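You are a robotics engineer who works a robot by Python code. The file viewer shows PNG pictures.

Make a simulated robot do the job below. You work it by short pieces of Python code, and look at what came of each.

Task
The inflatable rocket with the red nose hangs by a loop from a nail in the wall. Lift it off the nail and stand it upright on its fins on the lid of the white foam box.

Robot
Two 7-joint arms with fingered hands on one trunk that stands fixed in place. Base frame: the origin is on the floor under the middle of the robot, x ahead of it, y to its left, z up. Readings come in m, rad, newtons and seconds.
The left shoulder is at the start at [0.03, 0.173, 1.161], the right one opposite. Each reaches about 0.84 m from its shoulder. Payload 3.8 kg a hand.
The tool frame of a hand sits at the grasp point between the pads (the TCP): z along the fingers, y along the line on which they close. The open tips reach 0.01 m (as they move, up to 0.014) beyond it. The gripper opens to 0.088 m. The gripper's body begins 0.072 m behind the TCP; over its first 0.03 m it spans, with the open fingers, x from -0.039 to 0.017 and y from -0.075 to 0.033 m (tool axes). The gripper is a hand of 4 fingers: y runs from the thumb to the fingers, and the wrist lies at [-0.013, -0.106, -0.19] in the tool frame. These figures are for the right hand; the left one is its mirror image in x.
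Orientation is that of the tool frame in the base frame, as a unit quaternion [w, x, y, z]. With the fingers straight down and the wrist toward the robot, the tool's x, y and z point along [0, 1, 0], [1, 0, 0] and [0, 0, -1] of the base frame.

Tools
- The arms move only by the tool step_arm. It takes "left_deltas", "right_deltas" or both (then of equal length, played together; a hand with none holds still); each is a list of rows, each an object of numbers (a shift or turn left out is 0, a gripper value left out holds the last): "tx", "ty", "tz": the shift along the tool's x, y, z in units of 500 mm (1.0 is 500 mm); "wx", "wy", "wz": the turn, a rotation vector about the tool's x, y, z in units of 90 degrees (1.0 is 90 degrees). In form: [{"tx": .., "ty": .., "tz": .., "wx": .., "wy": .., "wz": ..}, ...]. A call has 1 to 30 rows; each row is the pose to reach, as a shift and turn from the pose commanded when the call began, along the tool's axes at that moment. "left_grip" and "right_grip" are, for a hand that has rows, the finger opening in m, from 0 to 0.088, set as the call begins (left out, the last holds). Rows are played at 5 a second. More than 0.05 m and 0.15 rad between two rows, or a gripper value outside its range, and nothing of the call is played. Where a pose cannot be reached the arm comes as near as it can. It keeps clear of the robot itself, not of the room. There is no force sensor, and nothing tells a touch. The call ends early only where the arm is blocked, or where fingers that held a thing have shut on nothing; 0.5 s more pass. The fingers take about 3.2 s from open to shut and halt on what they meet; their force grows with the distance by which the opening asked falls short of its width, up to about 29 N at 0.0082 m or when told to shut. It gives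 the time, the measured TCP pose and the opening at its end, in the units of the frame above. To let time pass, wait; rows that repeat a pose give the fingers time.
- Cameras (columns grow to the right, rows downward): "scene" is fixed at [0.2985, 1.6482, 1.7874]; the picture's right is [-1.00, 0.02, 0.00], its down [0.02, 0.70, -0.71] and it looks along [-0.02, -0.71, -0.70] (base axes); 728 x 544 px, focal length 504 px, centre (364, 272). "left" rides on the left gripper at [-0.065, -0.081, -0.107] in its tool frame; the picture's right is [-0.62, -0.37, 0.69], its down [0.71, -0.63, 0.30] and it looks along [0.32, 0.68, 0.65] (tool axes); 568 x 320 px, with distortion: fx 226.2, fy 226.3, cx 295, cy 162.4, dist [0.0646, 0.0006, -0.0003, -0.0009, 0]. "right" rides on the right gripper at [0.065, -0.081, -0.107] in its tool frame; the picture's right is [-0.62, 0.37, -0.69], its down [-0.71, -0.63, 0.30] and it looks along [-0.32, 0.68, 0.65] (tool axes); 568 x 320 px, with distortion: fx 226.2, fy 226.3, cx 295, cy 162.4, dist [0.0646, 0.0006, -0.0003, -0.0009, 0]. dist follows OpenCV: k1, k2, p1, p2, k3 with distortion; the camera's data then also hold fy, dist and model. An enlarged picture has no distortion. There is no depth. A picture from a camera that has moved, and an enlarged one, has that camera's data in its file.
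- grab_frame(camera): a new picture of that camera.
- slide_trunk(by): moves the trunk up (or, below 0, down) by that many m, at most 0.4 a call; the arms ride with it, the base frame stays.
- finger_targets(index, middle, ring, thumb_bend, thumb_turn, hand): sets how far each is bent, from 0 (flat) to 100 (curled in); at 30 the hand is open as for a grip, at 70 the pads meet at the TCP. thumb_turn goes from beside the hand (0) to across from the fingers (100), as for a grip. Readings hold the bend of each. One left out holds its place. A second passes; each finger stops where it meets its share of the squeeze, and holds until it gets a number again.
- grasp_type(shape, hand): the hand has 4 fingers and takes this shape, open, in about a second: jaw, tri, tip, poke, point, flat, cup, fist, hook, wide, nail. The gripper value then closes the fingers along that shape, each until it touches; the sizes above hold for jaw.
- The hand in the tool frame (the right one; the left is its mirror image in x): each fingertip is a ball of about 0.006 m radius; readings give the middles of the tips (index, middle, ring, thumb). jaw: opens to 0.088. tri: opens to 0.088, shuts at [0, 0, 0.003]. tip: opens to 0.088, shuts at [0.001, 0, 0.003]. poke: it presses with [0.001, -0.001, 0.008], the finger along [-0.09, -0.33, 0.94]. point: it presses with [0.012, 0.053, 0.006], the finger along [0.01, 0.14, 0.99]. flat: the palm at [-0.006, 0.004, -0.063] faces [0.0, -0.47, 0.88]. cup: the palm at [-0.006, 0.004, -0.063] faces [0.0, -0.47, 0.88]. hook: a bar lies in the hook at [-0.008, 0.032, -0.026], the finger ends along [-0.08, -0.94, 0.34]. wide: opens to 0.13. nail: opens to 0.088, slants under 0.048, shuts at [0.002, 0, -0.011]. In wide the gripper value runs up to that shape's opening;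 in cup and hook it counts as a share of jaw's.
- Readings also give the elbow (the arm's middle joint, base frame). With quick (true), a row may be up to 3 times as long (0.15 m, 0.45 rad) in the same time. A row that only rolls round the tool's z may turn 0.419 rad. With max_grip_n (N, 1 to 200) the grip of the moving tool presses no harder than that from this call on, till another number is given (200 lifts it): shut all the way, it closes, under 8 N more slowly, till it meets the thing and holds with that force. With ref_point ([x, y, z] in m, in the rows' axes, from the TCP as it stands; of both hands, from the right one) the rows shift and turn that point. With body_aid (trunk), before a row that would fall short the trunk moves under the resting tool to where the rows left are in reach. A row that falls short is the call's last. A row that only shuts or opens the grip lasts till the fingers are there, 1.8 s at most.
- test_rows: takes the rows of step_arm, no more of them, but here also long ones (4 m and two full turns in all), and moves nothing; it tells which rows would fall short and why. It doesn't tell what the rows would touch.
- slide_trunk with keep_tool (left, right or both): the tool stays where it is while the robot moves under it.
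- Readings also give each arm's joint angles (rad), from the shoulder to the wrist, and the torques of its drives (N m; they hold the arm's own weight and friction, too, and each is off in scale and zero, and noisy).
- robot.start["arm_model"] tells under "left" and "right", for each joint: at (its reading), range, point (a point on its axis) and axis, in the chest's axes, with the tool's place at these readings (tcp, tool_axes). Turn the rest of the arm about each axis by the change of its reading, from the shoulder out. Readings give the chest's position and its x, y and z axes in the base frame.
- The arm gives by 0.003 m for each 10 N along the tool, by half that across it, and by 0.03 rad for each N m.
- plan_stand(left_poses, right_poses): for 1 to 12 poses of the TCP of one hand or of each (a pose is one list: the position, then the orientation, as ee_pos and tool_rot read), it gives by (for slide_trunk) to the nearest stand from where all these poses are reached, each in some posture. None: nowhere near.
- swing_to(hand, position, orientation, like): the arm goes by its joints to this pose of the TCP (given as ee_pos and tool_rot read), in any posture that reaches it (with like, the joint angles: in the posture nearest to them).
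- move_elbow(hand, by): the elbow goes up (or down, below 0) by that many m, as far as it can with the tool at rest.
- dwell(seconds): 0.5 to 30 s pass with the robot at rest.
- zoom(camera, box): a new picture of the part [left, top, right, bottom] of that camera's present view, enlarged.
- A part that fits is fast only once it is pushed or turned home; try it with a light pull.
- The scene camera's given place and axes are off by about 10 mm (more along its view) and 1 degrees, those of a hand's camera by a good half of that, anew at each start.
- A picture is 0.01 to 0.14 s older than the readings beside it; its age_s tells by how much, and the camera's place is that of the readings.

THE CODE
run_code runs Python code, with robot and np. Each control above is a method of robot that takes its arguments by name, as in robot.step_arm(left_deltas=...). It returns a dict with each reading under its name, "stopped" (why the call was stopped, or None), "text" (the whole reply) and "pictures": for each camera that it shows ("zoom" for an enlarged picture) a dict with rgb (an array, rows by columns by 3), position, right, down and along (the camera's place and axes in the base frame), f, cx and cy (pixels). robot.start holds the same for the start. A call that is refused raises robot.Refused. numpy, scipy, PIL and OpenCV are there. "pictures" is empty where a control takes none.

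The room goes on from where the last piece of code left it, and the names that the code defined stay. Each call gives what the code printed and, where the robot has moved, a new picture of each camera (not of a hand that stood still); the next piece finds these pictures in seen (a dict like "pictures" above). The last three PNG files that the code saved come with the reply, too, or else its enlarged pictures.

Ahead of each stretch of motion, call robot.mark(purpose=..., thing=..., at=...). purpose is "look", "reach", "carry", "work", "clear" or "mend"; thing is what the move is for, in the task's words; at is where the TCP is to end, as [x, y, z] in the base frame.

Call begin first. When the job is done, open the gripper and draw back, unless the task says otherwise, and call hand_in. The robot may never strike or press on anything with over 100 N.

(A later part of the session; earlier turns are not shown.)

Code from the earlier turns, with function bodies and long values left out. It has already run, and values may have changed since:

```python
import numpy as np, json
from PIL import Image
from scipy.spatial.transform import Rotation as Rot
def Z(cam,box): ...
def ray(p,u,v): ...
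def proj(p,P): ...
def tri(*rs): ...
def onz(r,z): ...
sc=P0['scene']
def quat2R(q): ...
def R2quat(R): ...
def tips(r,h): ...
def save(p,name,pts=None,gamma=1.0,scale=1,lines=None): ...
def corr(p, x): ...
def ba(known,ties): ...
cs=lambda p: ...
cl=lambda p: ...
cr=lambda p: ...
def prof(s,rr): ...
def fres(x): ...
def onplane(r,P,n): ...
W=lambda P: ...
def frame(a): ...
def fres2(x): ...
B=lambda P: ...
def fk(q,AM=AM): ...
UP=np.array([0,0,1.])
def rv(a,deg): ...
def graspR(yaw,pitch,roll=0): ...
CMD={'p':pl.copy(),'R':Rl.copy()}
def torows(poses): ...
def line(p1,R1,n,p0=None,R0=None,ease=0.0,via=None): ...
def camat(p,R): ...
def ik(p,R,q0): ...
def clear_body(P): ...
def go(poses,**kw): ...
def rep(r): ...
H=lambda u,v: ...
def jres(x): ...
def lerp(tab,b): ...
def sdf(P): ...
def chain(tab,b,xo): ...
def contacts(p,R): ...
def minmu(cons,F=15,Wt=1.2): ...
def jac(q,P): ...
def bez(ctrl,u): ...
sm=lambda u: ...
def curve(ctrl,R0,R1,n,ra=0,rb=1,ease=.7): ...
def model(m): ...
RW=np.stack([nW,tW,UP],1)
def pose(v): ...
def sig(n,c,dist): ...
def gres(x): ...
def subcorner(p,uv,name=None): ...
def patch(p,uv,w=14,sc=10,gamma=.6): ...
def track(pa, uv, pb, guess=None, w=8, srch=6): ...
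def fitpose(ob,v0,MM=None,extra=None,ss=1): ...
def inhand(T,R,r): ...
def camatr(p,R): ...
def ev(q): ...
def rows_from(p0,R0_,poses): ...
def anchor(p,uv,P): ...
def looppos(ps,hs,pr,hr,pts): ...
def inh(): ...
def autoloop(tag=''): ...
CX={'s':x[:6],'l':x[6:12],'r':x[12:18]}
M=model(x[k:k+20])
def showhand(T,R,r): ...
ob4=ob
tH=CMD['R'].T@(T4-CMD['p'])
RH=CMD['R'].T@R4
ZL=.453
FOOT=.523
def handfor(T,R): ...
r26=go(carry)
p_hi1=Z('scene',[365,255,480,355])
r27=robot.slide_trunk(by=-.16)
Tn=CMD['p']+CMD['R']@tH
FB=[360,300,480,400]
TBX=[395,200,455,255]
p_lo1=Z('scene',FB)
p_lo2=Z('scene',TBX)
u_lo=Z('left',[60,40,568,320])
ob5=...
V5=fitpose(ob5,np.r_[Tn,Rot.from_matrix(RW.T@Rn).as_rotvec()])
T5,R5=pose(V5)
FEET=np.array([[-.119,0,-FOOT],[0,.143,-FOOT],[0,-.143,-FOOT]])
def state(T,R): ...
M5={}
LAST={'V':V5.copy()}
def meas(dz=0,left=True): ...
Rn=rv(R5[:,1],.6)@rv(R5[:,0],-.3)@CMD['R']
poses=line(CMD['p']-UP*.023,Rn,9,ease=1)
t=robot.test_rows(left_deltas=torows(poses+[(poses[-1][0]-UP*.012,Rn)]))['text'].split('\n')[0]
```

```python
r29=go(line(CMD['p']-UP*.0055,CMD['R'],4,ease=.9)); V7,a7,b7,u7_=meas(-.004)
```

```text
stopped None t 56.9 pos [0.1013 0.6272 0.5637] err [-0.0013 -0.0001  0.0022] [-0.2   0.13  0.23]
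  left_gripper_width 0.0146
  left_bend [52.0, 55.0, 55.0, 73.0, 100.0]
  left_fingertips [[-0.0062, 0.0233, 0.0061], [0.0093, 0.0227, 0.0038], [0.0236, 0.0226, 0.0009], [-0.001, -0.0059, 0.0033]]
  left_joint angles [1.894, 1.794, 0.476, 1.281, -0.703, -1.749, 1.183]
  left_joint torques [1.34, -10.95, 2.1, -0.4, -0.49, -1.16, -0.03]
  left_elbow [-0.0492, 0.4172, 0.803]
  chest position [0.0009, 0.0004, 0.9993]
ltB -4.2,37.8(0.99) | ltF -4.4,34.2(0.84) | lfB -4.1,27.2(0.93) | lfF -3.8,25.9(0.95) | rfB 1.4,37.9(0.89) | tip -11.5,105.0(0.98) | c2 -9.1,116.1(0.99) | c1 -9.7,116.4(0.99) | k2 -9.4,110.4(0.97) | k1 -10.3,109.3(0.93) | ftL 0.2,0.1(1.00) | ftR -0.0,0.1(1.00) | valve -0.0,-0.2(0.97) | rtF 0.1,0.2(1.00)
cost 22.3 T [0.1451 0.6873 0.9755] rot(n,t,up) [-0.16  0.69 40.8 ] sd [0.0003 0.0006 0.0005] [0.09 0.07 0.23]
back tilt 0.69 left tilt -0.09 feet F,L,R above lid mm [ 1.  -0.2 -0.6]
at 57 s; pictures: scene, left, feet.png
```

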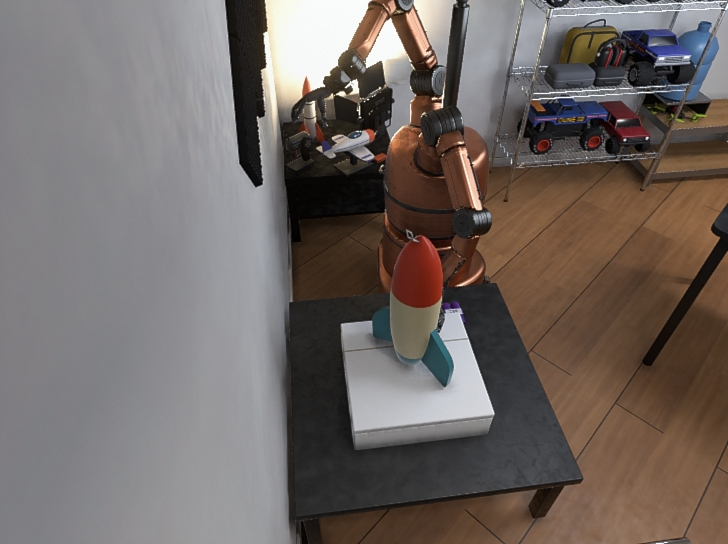

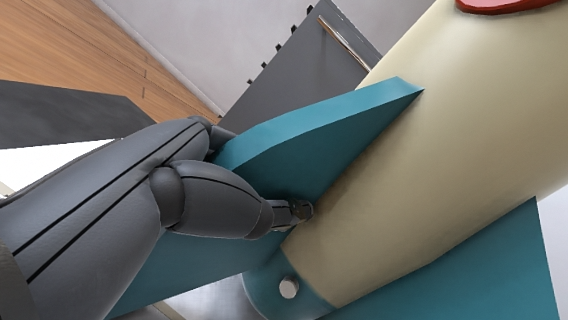

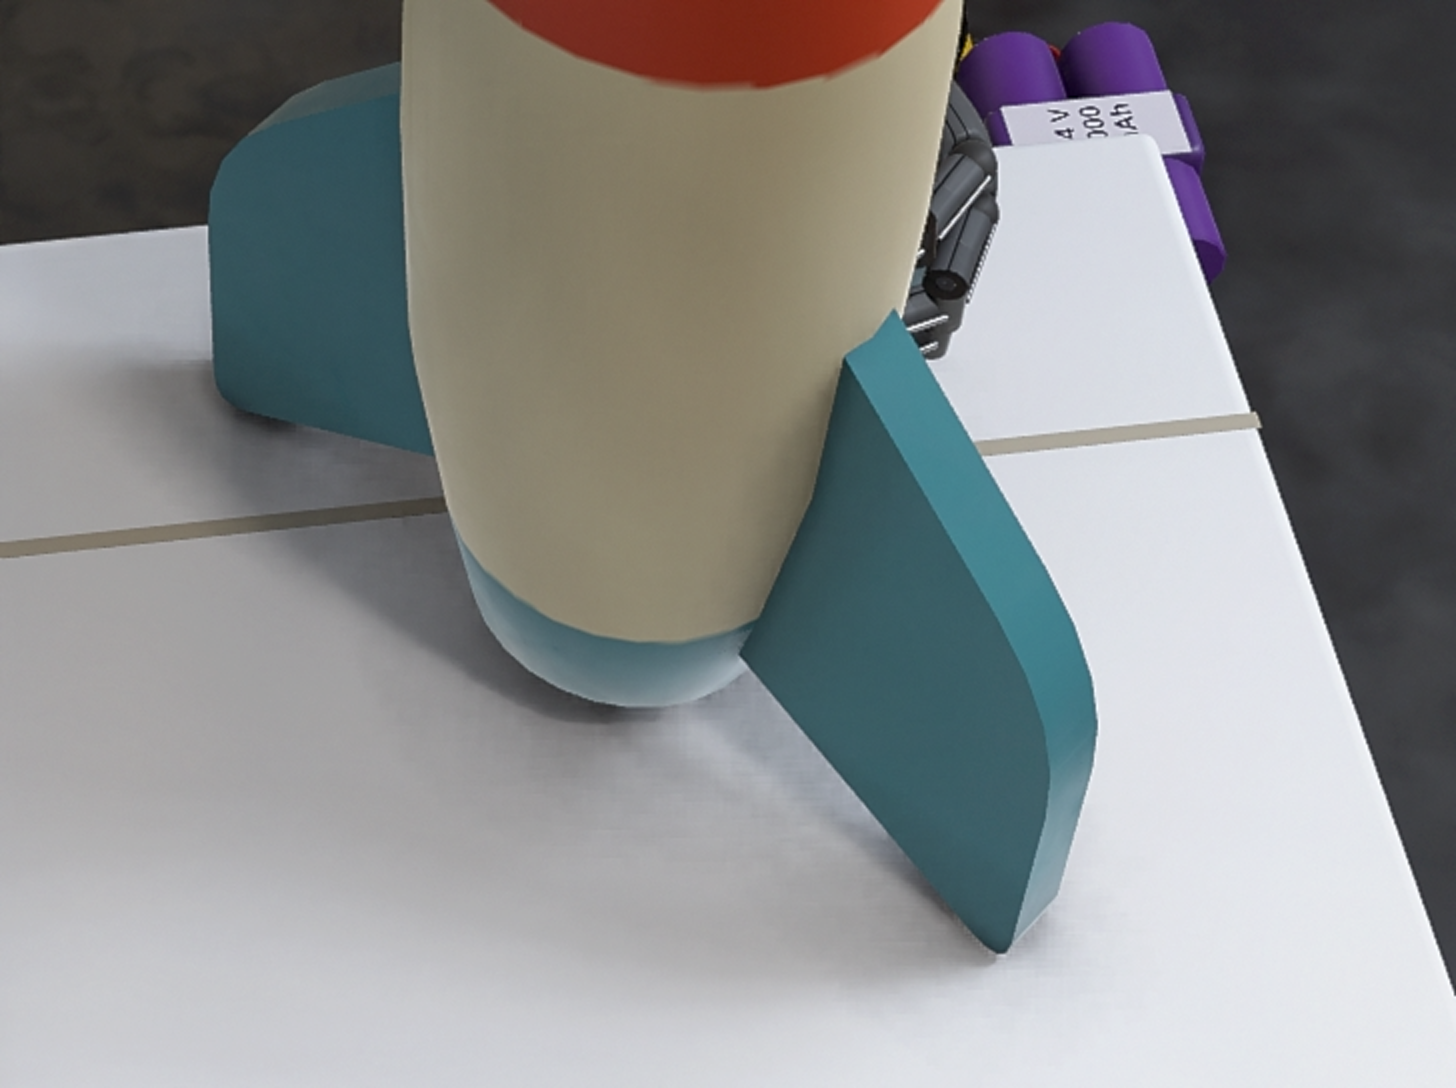

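```python
r30=go(line(CMD['p']-UP*.003,CMD['R'],3,ease=.9)); V8,a8,b8,u8_=meas(-.001)
```

```text
stopped None t 57.9 pos [0.1018 0.626  0.5599] err [-0.0008 -0.0013  0.0014] [-0.23  0.21  0.2 ]
  left_gripper_width 0.0146
  left_bend [52.0, 55.0, 55.0, 73.0, 100.0]
  left_fingertips [[-0.0062, 0.0233, 0.0061], [0.0093, 0.0227, 0.0038], [0.0236, 0.0226, 0.0009], [-0.001, -0.0059, 0.0033]]
  left_joint angles [1.89, 1.803, 0.476, 1.262, -0.703, -1.745, 1.19]
  left_joint torques [0.88, -10.16, 2.09, -0.74, -0.35, -0.64, -0.01]
  left_elbow [-0.0506, 0.4166, 0.7996]
  chest position [0.0009, 0.0003, 0.9993]
ltB -2.9,36.9(0.99) | ltF -3.9,36.4(0.94) | lfB -3.4,30.1(0.94) | lfF -3.4,29.2(0.95) | rfB 1.0,41.8(0.88) | tip -5.8,94.0(0.99) | c2 -1.3,100.6(0.99) | c1 -2.0,100.4(1.00) | k2 -1.9,97.1(0.98) | k1 -2.9,95.9(0.98) | ftL 0.9,-1.5(1.00) | ftR 0.8,-1.2(0.99) | valve 0.6,-1.2(0.94) | rtF 2.1,-0.3(1.00)
cost 8.8 T [0.1433 0.682  0.9746] rot(n,t,up) [ 0.48 -0.01 41.16] sd [0.0003 0.0006 0.0005] [0.09 0.07 0.23]
back tilt -0.18 left tilt -0.44 feet F,L,R above lid mm [-1.8 -0.3 -2.5]
at 58 s; pictures: scene, feet.png
```

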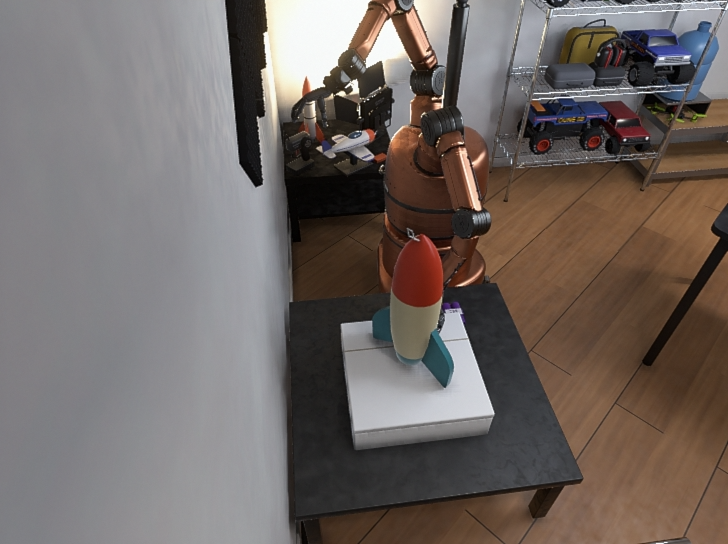

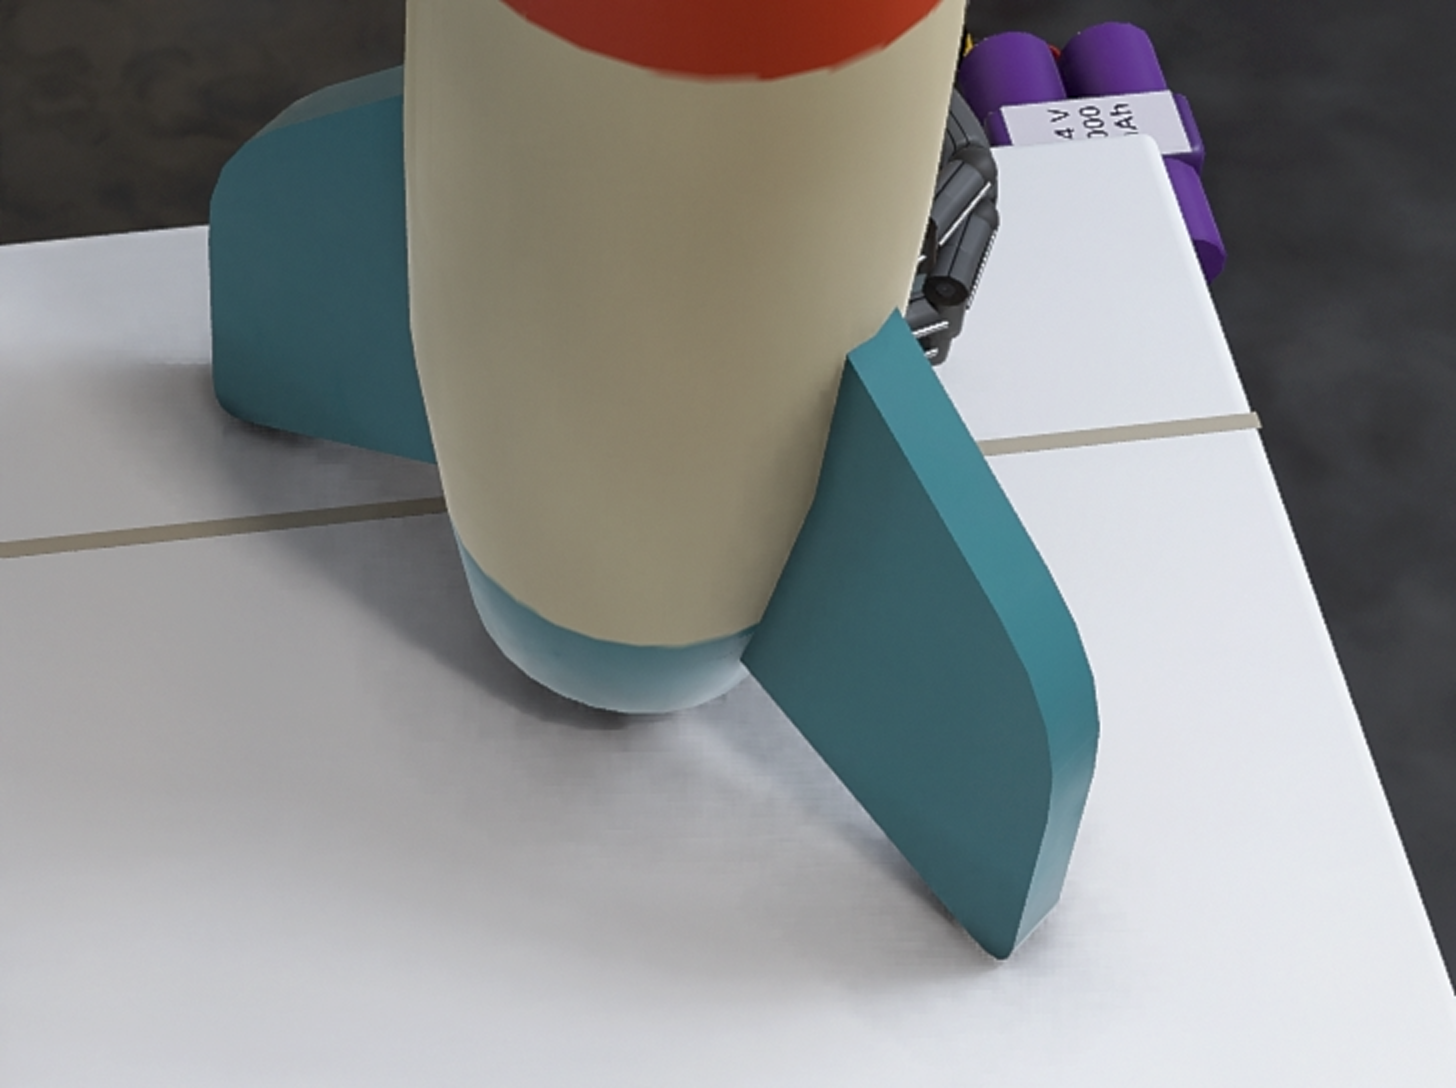

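```python
T8,R8=pose(V8); back=-R8[:,0]*np.array([1,1,0]); back/=np.linalg.norm(back)
pEnd=CMD['p']+back*.10+UP*.03
for e in (pEnd,CMD['p']+back*.12+UP*.04):
    print(robot.test_rows(left_deltas=torows(line(e,CMD['R'],5)))['text'].split('\n')[0])
robot.mark(purpose='clear',thing='inflatable rocket',at=pEnd.tolist())
r31=robot.finger_targets(index=55,middle=55,ring=54,thumb_bend=69,hand='left'); rep(r31); V9,*_=meas()
```

```text
every row is in reach
every row is in reach
stopped None t 59.2 pos [0.1019 0.626  0.5597] err [-0.0007 -0.0013  0.0012] [-0.23  0.21  0.2 ]
  left_gripper_width 0.0263
  left_bend [49.0, 55.0, 54.0, 74.0, 100.0]
  left_fingertips [[-0.0051, 0.0284, 0.0048], [0.0091, 0.023, 0.0039], [0.0229, 0.0241, 0.0013], [0.0021, -0.0131, 0.0046]]
  left_joint angles [1.89, 1.803, 0.478, 1.26, -0.703, -1.744, 1.192]
  left_joint torques [1.27, -10.6, 1.92, -0.37, -0.36, -0.82, -0.05]
  left_elbow [-0.0506, 0.4166, 0.7996]
  chest position [0.0009, 0.0003, 0.9993]
ltB -4.4,34.8(0.99) | ltF -5.9,34.9(0.88) | lfB -5.2,28.2(0.93) | lfF -4.9,26.5(0.95) | rfB -3.1,41.9(0.89) | tip -10.0,91.0(0.99) | c2 -4.3,97.5(0.99) | c1 -4.8,97.2(1.00) | k2 -5.1,94.3(0.98) | k1 -5.9,93.1(0.98) | ftL 3.7,-0.6(1.00) | ftR 4.7,0.0(0.99) | valve 2.8,1.9(0.95) | rtF 6.3,1.8(0.99)
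cost 8.5 T [0.1442 0.6808 0.9746] rot(n,t,up) [ 0.5  -0.09 41.6 ] sd [0.0003 0.0006 0.0005] [0.09 0.07 0.23]
back tilt -0.26 left tilt -0.42 feet F,L,R above lid mm [-1.9 -0.3 -2.4]
at 59 s; pictures: scene, left, feet.png
```

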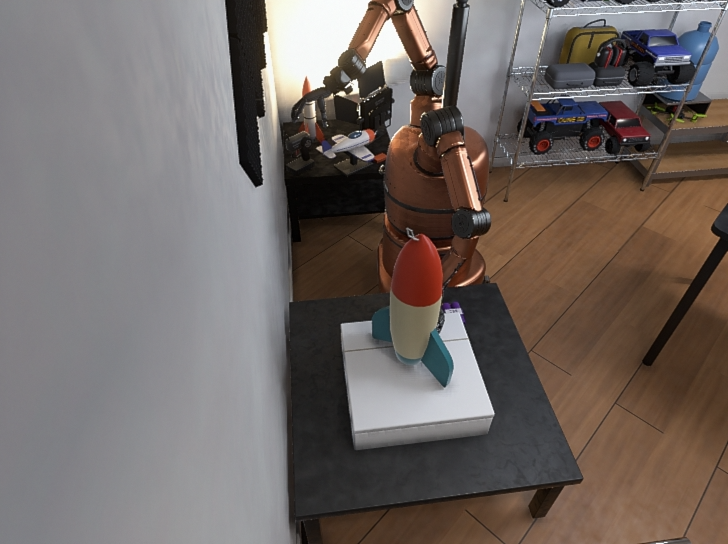

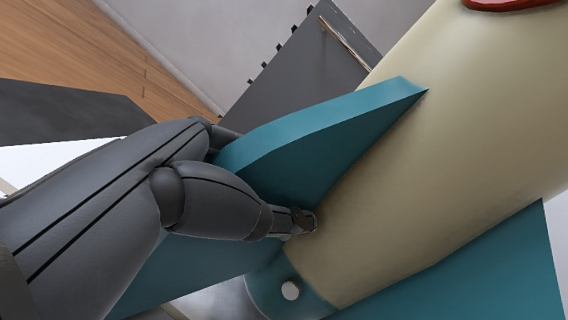

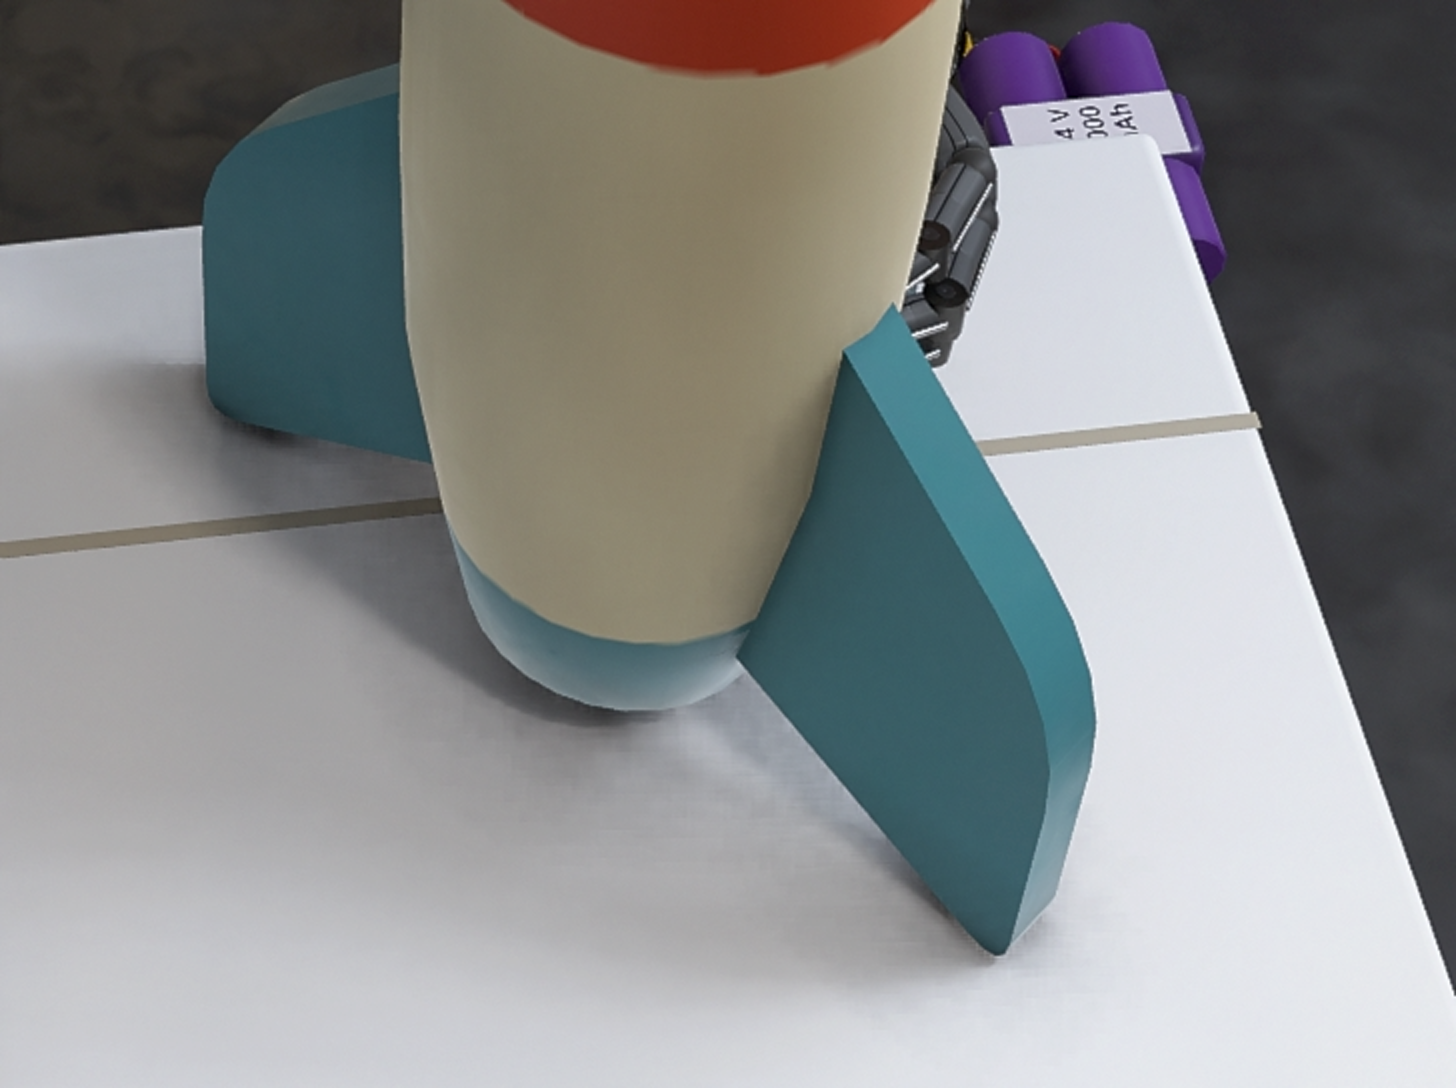

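```python
r32=robot.finger_targets(index=35,middle=35,ring=35,thumb_bend=42,hand='left'); rep(r32); V10,*_=meas()
T10,R10=pose(V10)
if abs(R10[2,0])<.015 and abs(R10[2,1])<.02:
    p0=CMD['p']; pEnd=p0+back*.12+UP*.035
    robot.mark(purpose='clear',thing='inflatable rocket',at=pEnd.tolist())
    r33=go(line(pEnd,CMD['R'],12,ease=.9,via=p0+back*.075)); V11,*_=meas(left=False)
```

```text
stopped None t 60.2 pos [0.1019 0.626  0.5597] err [-0.0007 -0.0013  0.0012] [-0.23  0.21  0.2 ]
  left_gripper_width 0.0672
  left_bend [34.0, 35.0, 35.0, 43.0, 100.0]
  left_fingertips [[-0.0055, 0.0448, 0.0039], [0.0083, 0.0435, 0.0036], [0.0229, 0.0442, 0.0005], [0.0045, -0.0357, 0.0008]]
  left_joint angles [1.89, 1.803, 0.478, 1.26, -0.703, -1.744, 1.192]
  left_joint torques [1.31, -10.58, 1.91, -0.54, -0.35, -0.81, -0.06]
  left_elbow [-0.0506, 0.4166, 0.7996]
  chest position [0.0009, 0.0003, 0.9993]
ltB -4.2,34.4(0.99) | ltF -5.7,33.6(0.91) | lfB -5.0,28.0(0.93) | lfF -4.9,26.6(0.95) | rfB -3.7,41.5(0.89) | tip -6.9,88.4(0.99) | c2 -0.8,94.3(0.99) | c1 -1.4,93.9(1.00) | k2 -1.8,91.2(0.98) | k1 -2.5,90.3(0.97) | ftL 3.3,-1.0(1.00) | ftR 4.1,-0.2(0.99) | valve 2.6,2.8(0.67) | rtF 6.5,1.5(0.99)
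cost 8.5 T [0.1434 0.6801 0.9749] rot(n,t,up) [ 0.53 -0.23 41.62] sd [0.0003 0.0009 0.0007] [0.09 0.07 0.24]
back tilt -0.4 left tilt -0.41 feet F,L,R above lid mm [-1.9 -0.1 -2.1]
stopped None t 63.0 pos [0.0208 0.5372 0.5966] err [-0.0007 -0.0017  0.0031] [-0.23  0.21  0.2 ]
  left_gripper_width 0.0673
  left_bend [34.0, 35.0, 35.0, 42.0, 100.0]
  left_fingertips [[-0.0055, 0.0448, 0.0039], [0.0095, 0.0451, 0.003], [0.0232, 0.045, -0.0006], [0.0049, -0.0369, 0.0022]]
  left_joint angles [2.091, 1.714, 0.288, 1.62, -0.841, -2.007, 1.173]
  left_joint torques [2.39, -9.72, 0.86, 0.54, -0.35, -0.83, -0.08]
  left_elbow [-0.1173, 0.4057, 0.8302]
  chest position [0.0009, 0.0002, 0.9993]
ltB -4.9,35.1(0.99) | ltF -6.3,34.1(0.64) | lfB -5.1,28.1(0.93) | lfF -5.0,26.7(0.95) | rfB -3.5,41.0(0.90) | tip -10.3,91.2(0.99) | c2 -4.8,97.8(0.99) | c1 -5.3,97.7(0.99) | k2 -5.7,94.4(0.98) | k1 -6.2,93.5(0.98)
cost 0.9 T [0.1426 0.6681 0.9632] rot(n,t,up) [ 1.05 -0.47 41.82] sd [0.0009 0.0054 0.0048] [0.24 0.15 0.31]
back tilt -0.8 left tilt -0.8 feet F,L,R above lid mm [-14.4 -10.7 -14.7]
at 63 s; pictures: scene, left, feet.png
```

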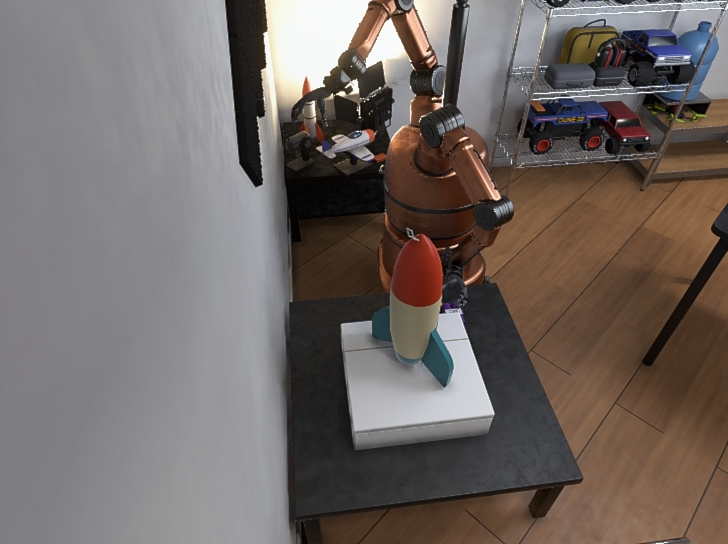

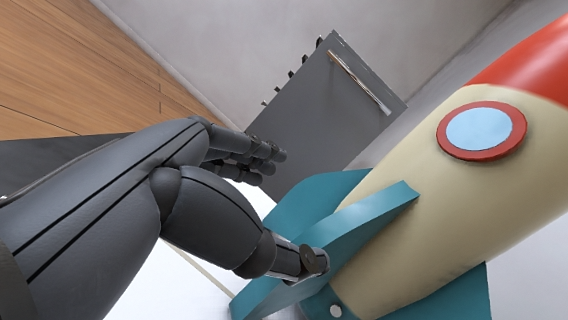

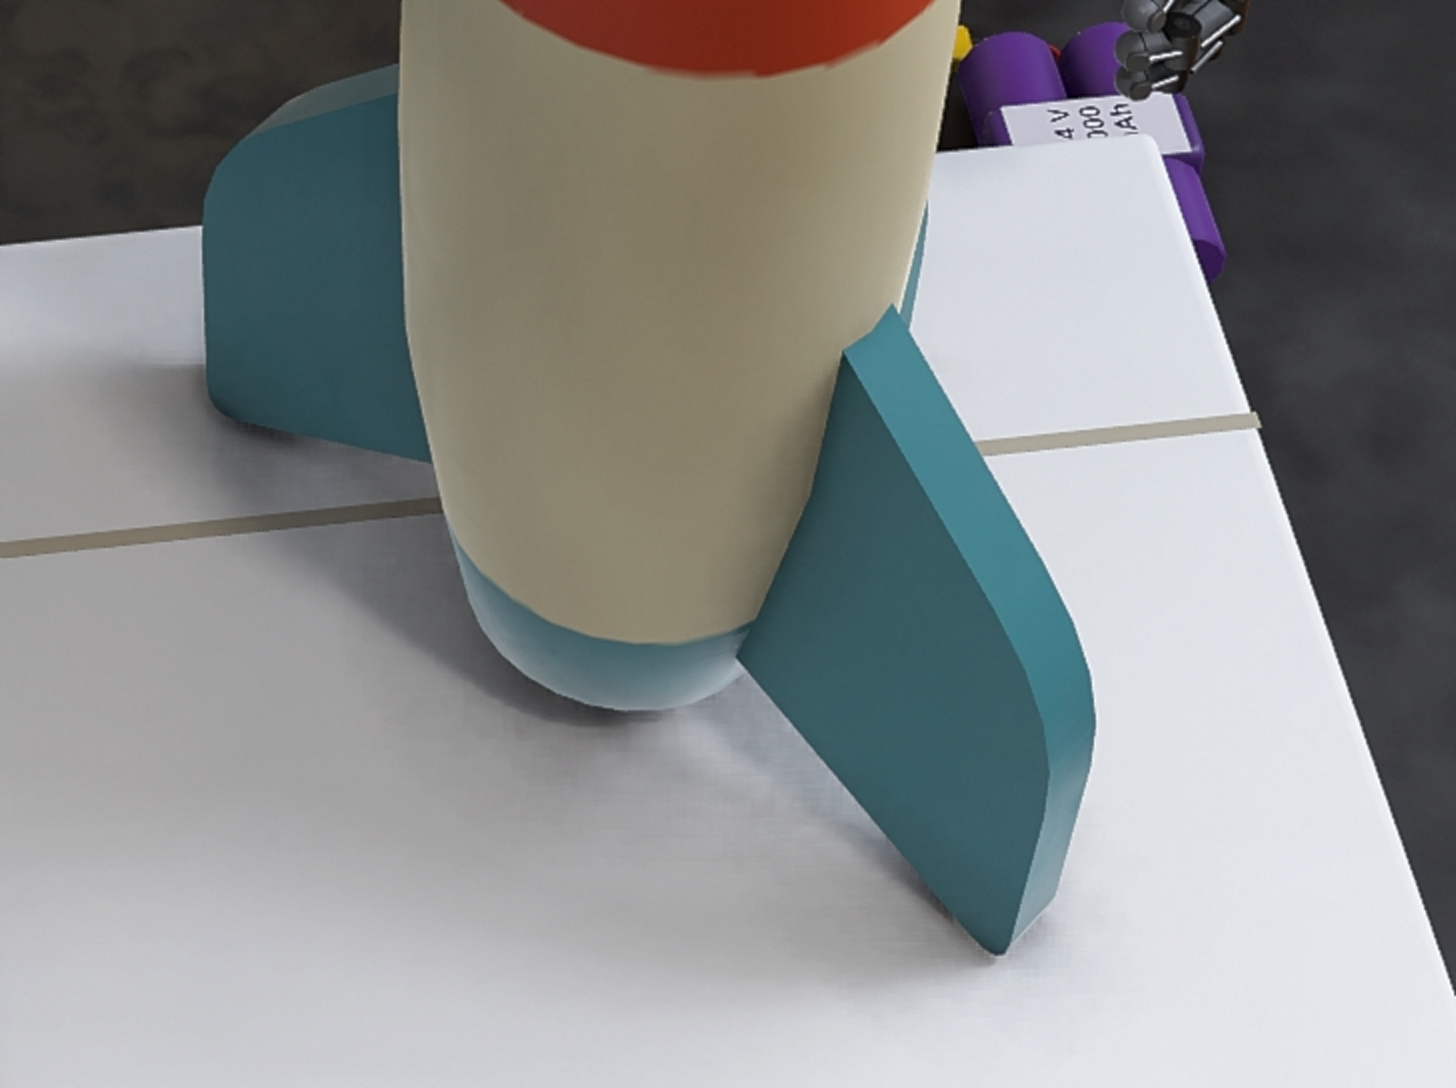

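```python
pEnd=np.array([-.06,.52,.62]); poses=line(pEnd,rv(UP,-18)@CMD['R'],7,ease=.8)
t=robot.test_rows(left_deltas=torows(poses))['text'].split('\n')[0]; print(t); assert t.startswith('every')
robot.mark(purpose='clear',thing='inflatable rocket',at=pEnd.tolist())
r34=go(poses,left_grip=.088); LAST['V']=V10.copy(); V12,*_=meas(left=False)
fin=Z('scene',[280,200,600,470]); save(fin,'final.png',None,.9,1)
```

```text
every row is in reach
stopped None t 64.9 pos [-0.0605  0.5196  0.6228] err [-0.0005 -0.0004  0.0028] [-0.2   0.29  0.18]
  left_gripper_width 0.0876
  left_bend [31.0, 30.0, 30.0, 34.0, 98.0]
  left_fingertips [[-0.0053, 0.048, 0.0041], [0.0095, 0.0502, 0.0022], [0.0229, 0.0507, -0.0003], [-0.0002, -0.0508, 0.0015]]
  left_joint angles [2.197, 1.588, 0.03, 1.531, -1.103, -1.991, 1.447]
  left_joint torques [3.37, -11.15, -0.3, -0.58, -0.06, -0.85, -0.06]
  left_elbow [-0.1581, 0.4054, 0.8703]
  chest position [0.0009, 0.0003, 0.9992]
ltB -4.9,35.2(0.99) | ltF -6.2,34.1(0.71) | lfB -5.1,28.1(0.93) | lfF -5.0,26.7(0.95) | rfB -3.9,41.0(0.89) | tip -10.3,91.2(0.99) | c2 -4.8,97.8(0.99) | c1 -5.3,97.7(0.99) | k2 -5.7,94.4(0.98) | k1 -6.3,93.4(0.98)
cost 0.9 T [0.1428 0.6688 0.9638] rot(n,t,up) [ 1.03 -0.46 41.85] sd [0.0009 0.0054 0.0048] [0.24 0.15 0.31]
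back tilt -0.78 left tilt -0.78 feet F,L,R above lid mm [-13.7 -10.2 -14. ]
scene [280, 200, 600, 470] 1014.9 210.9 145.1 (544, 728, 3)
at 65 s; pictures: scene, left, feet.png, final.png
```

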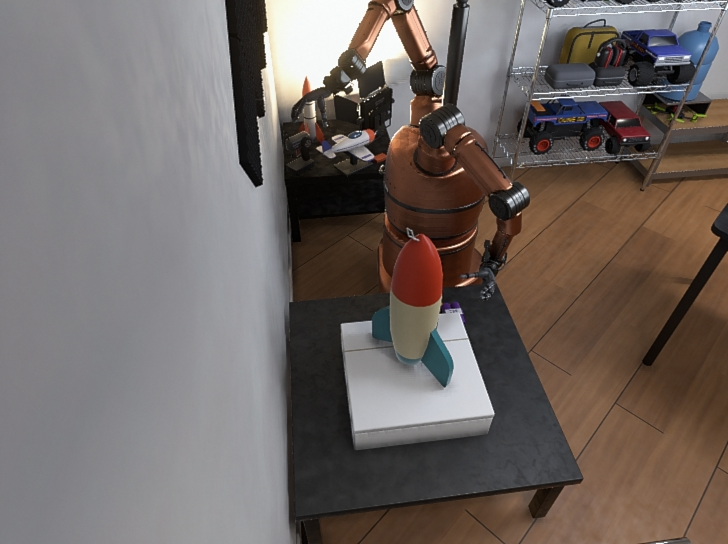

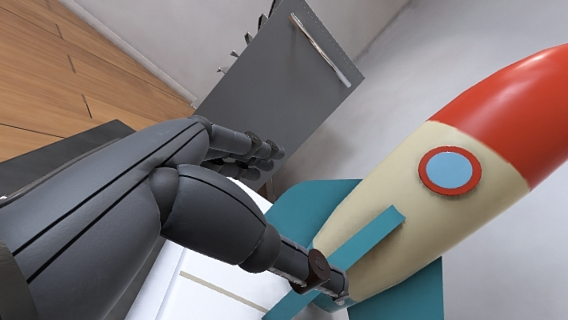

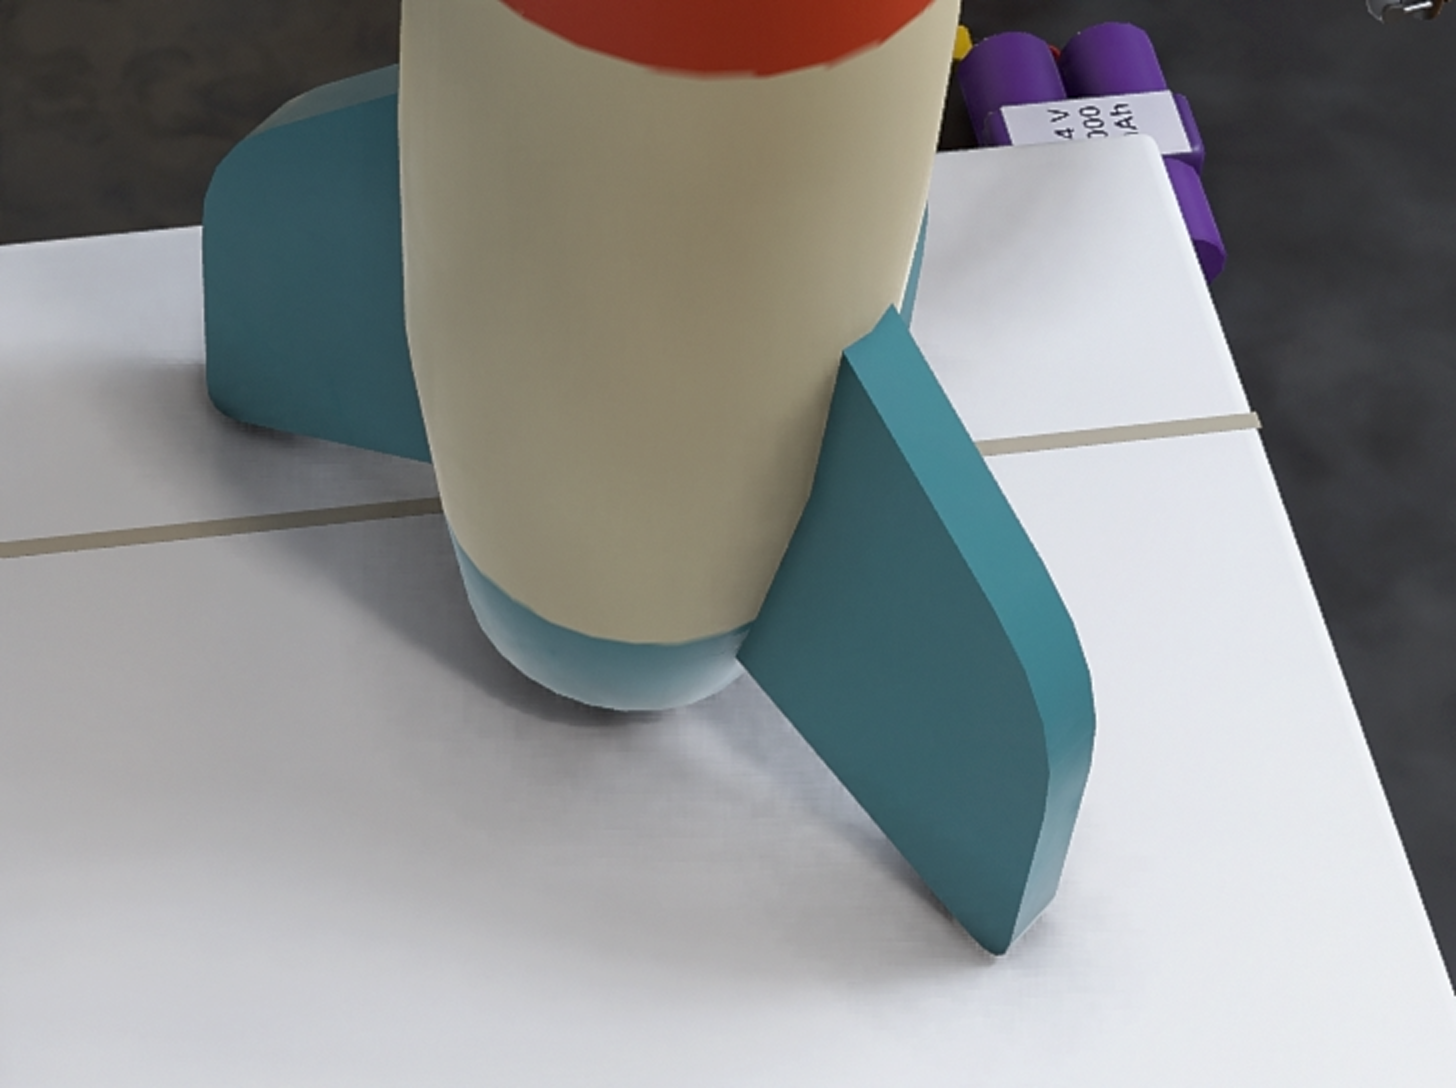

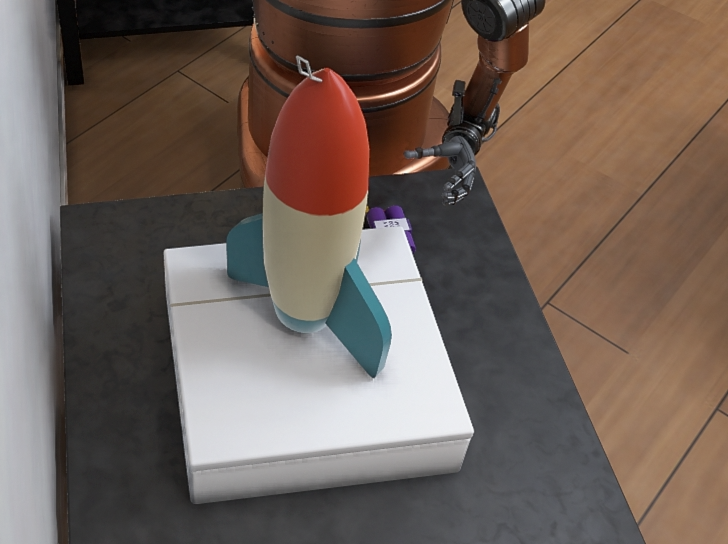

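Request:
hand_in()

```text
Handed in.
```

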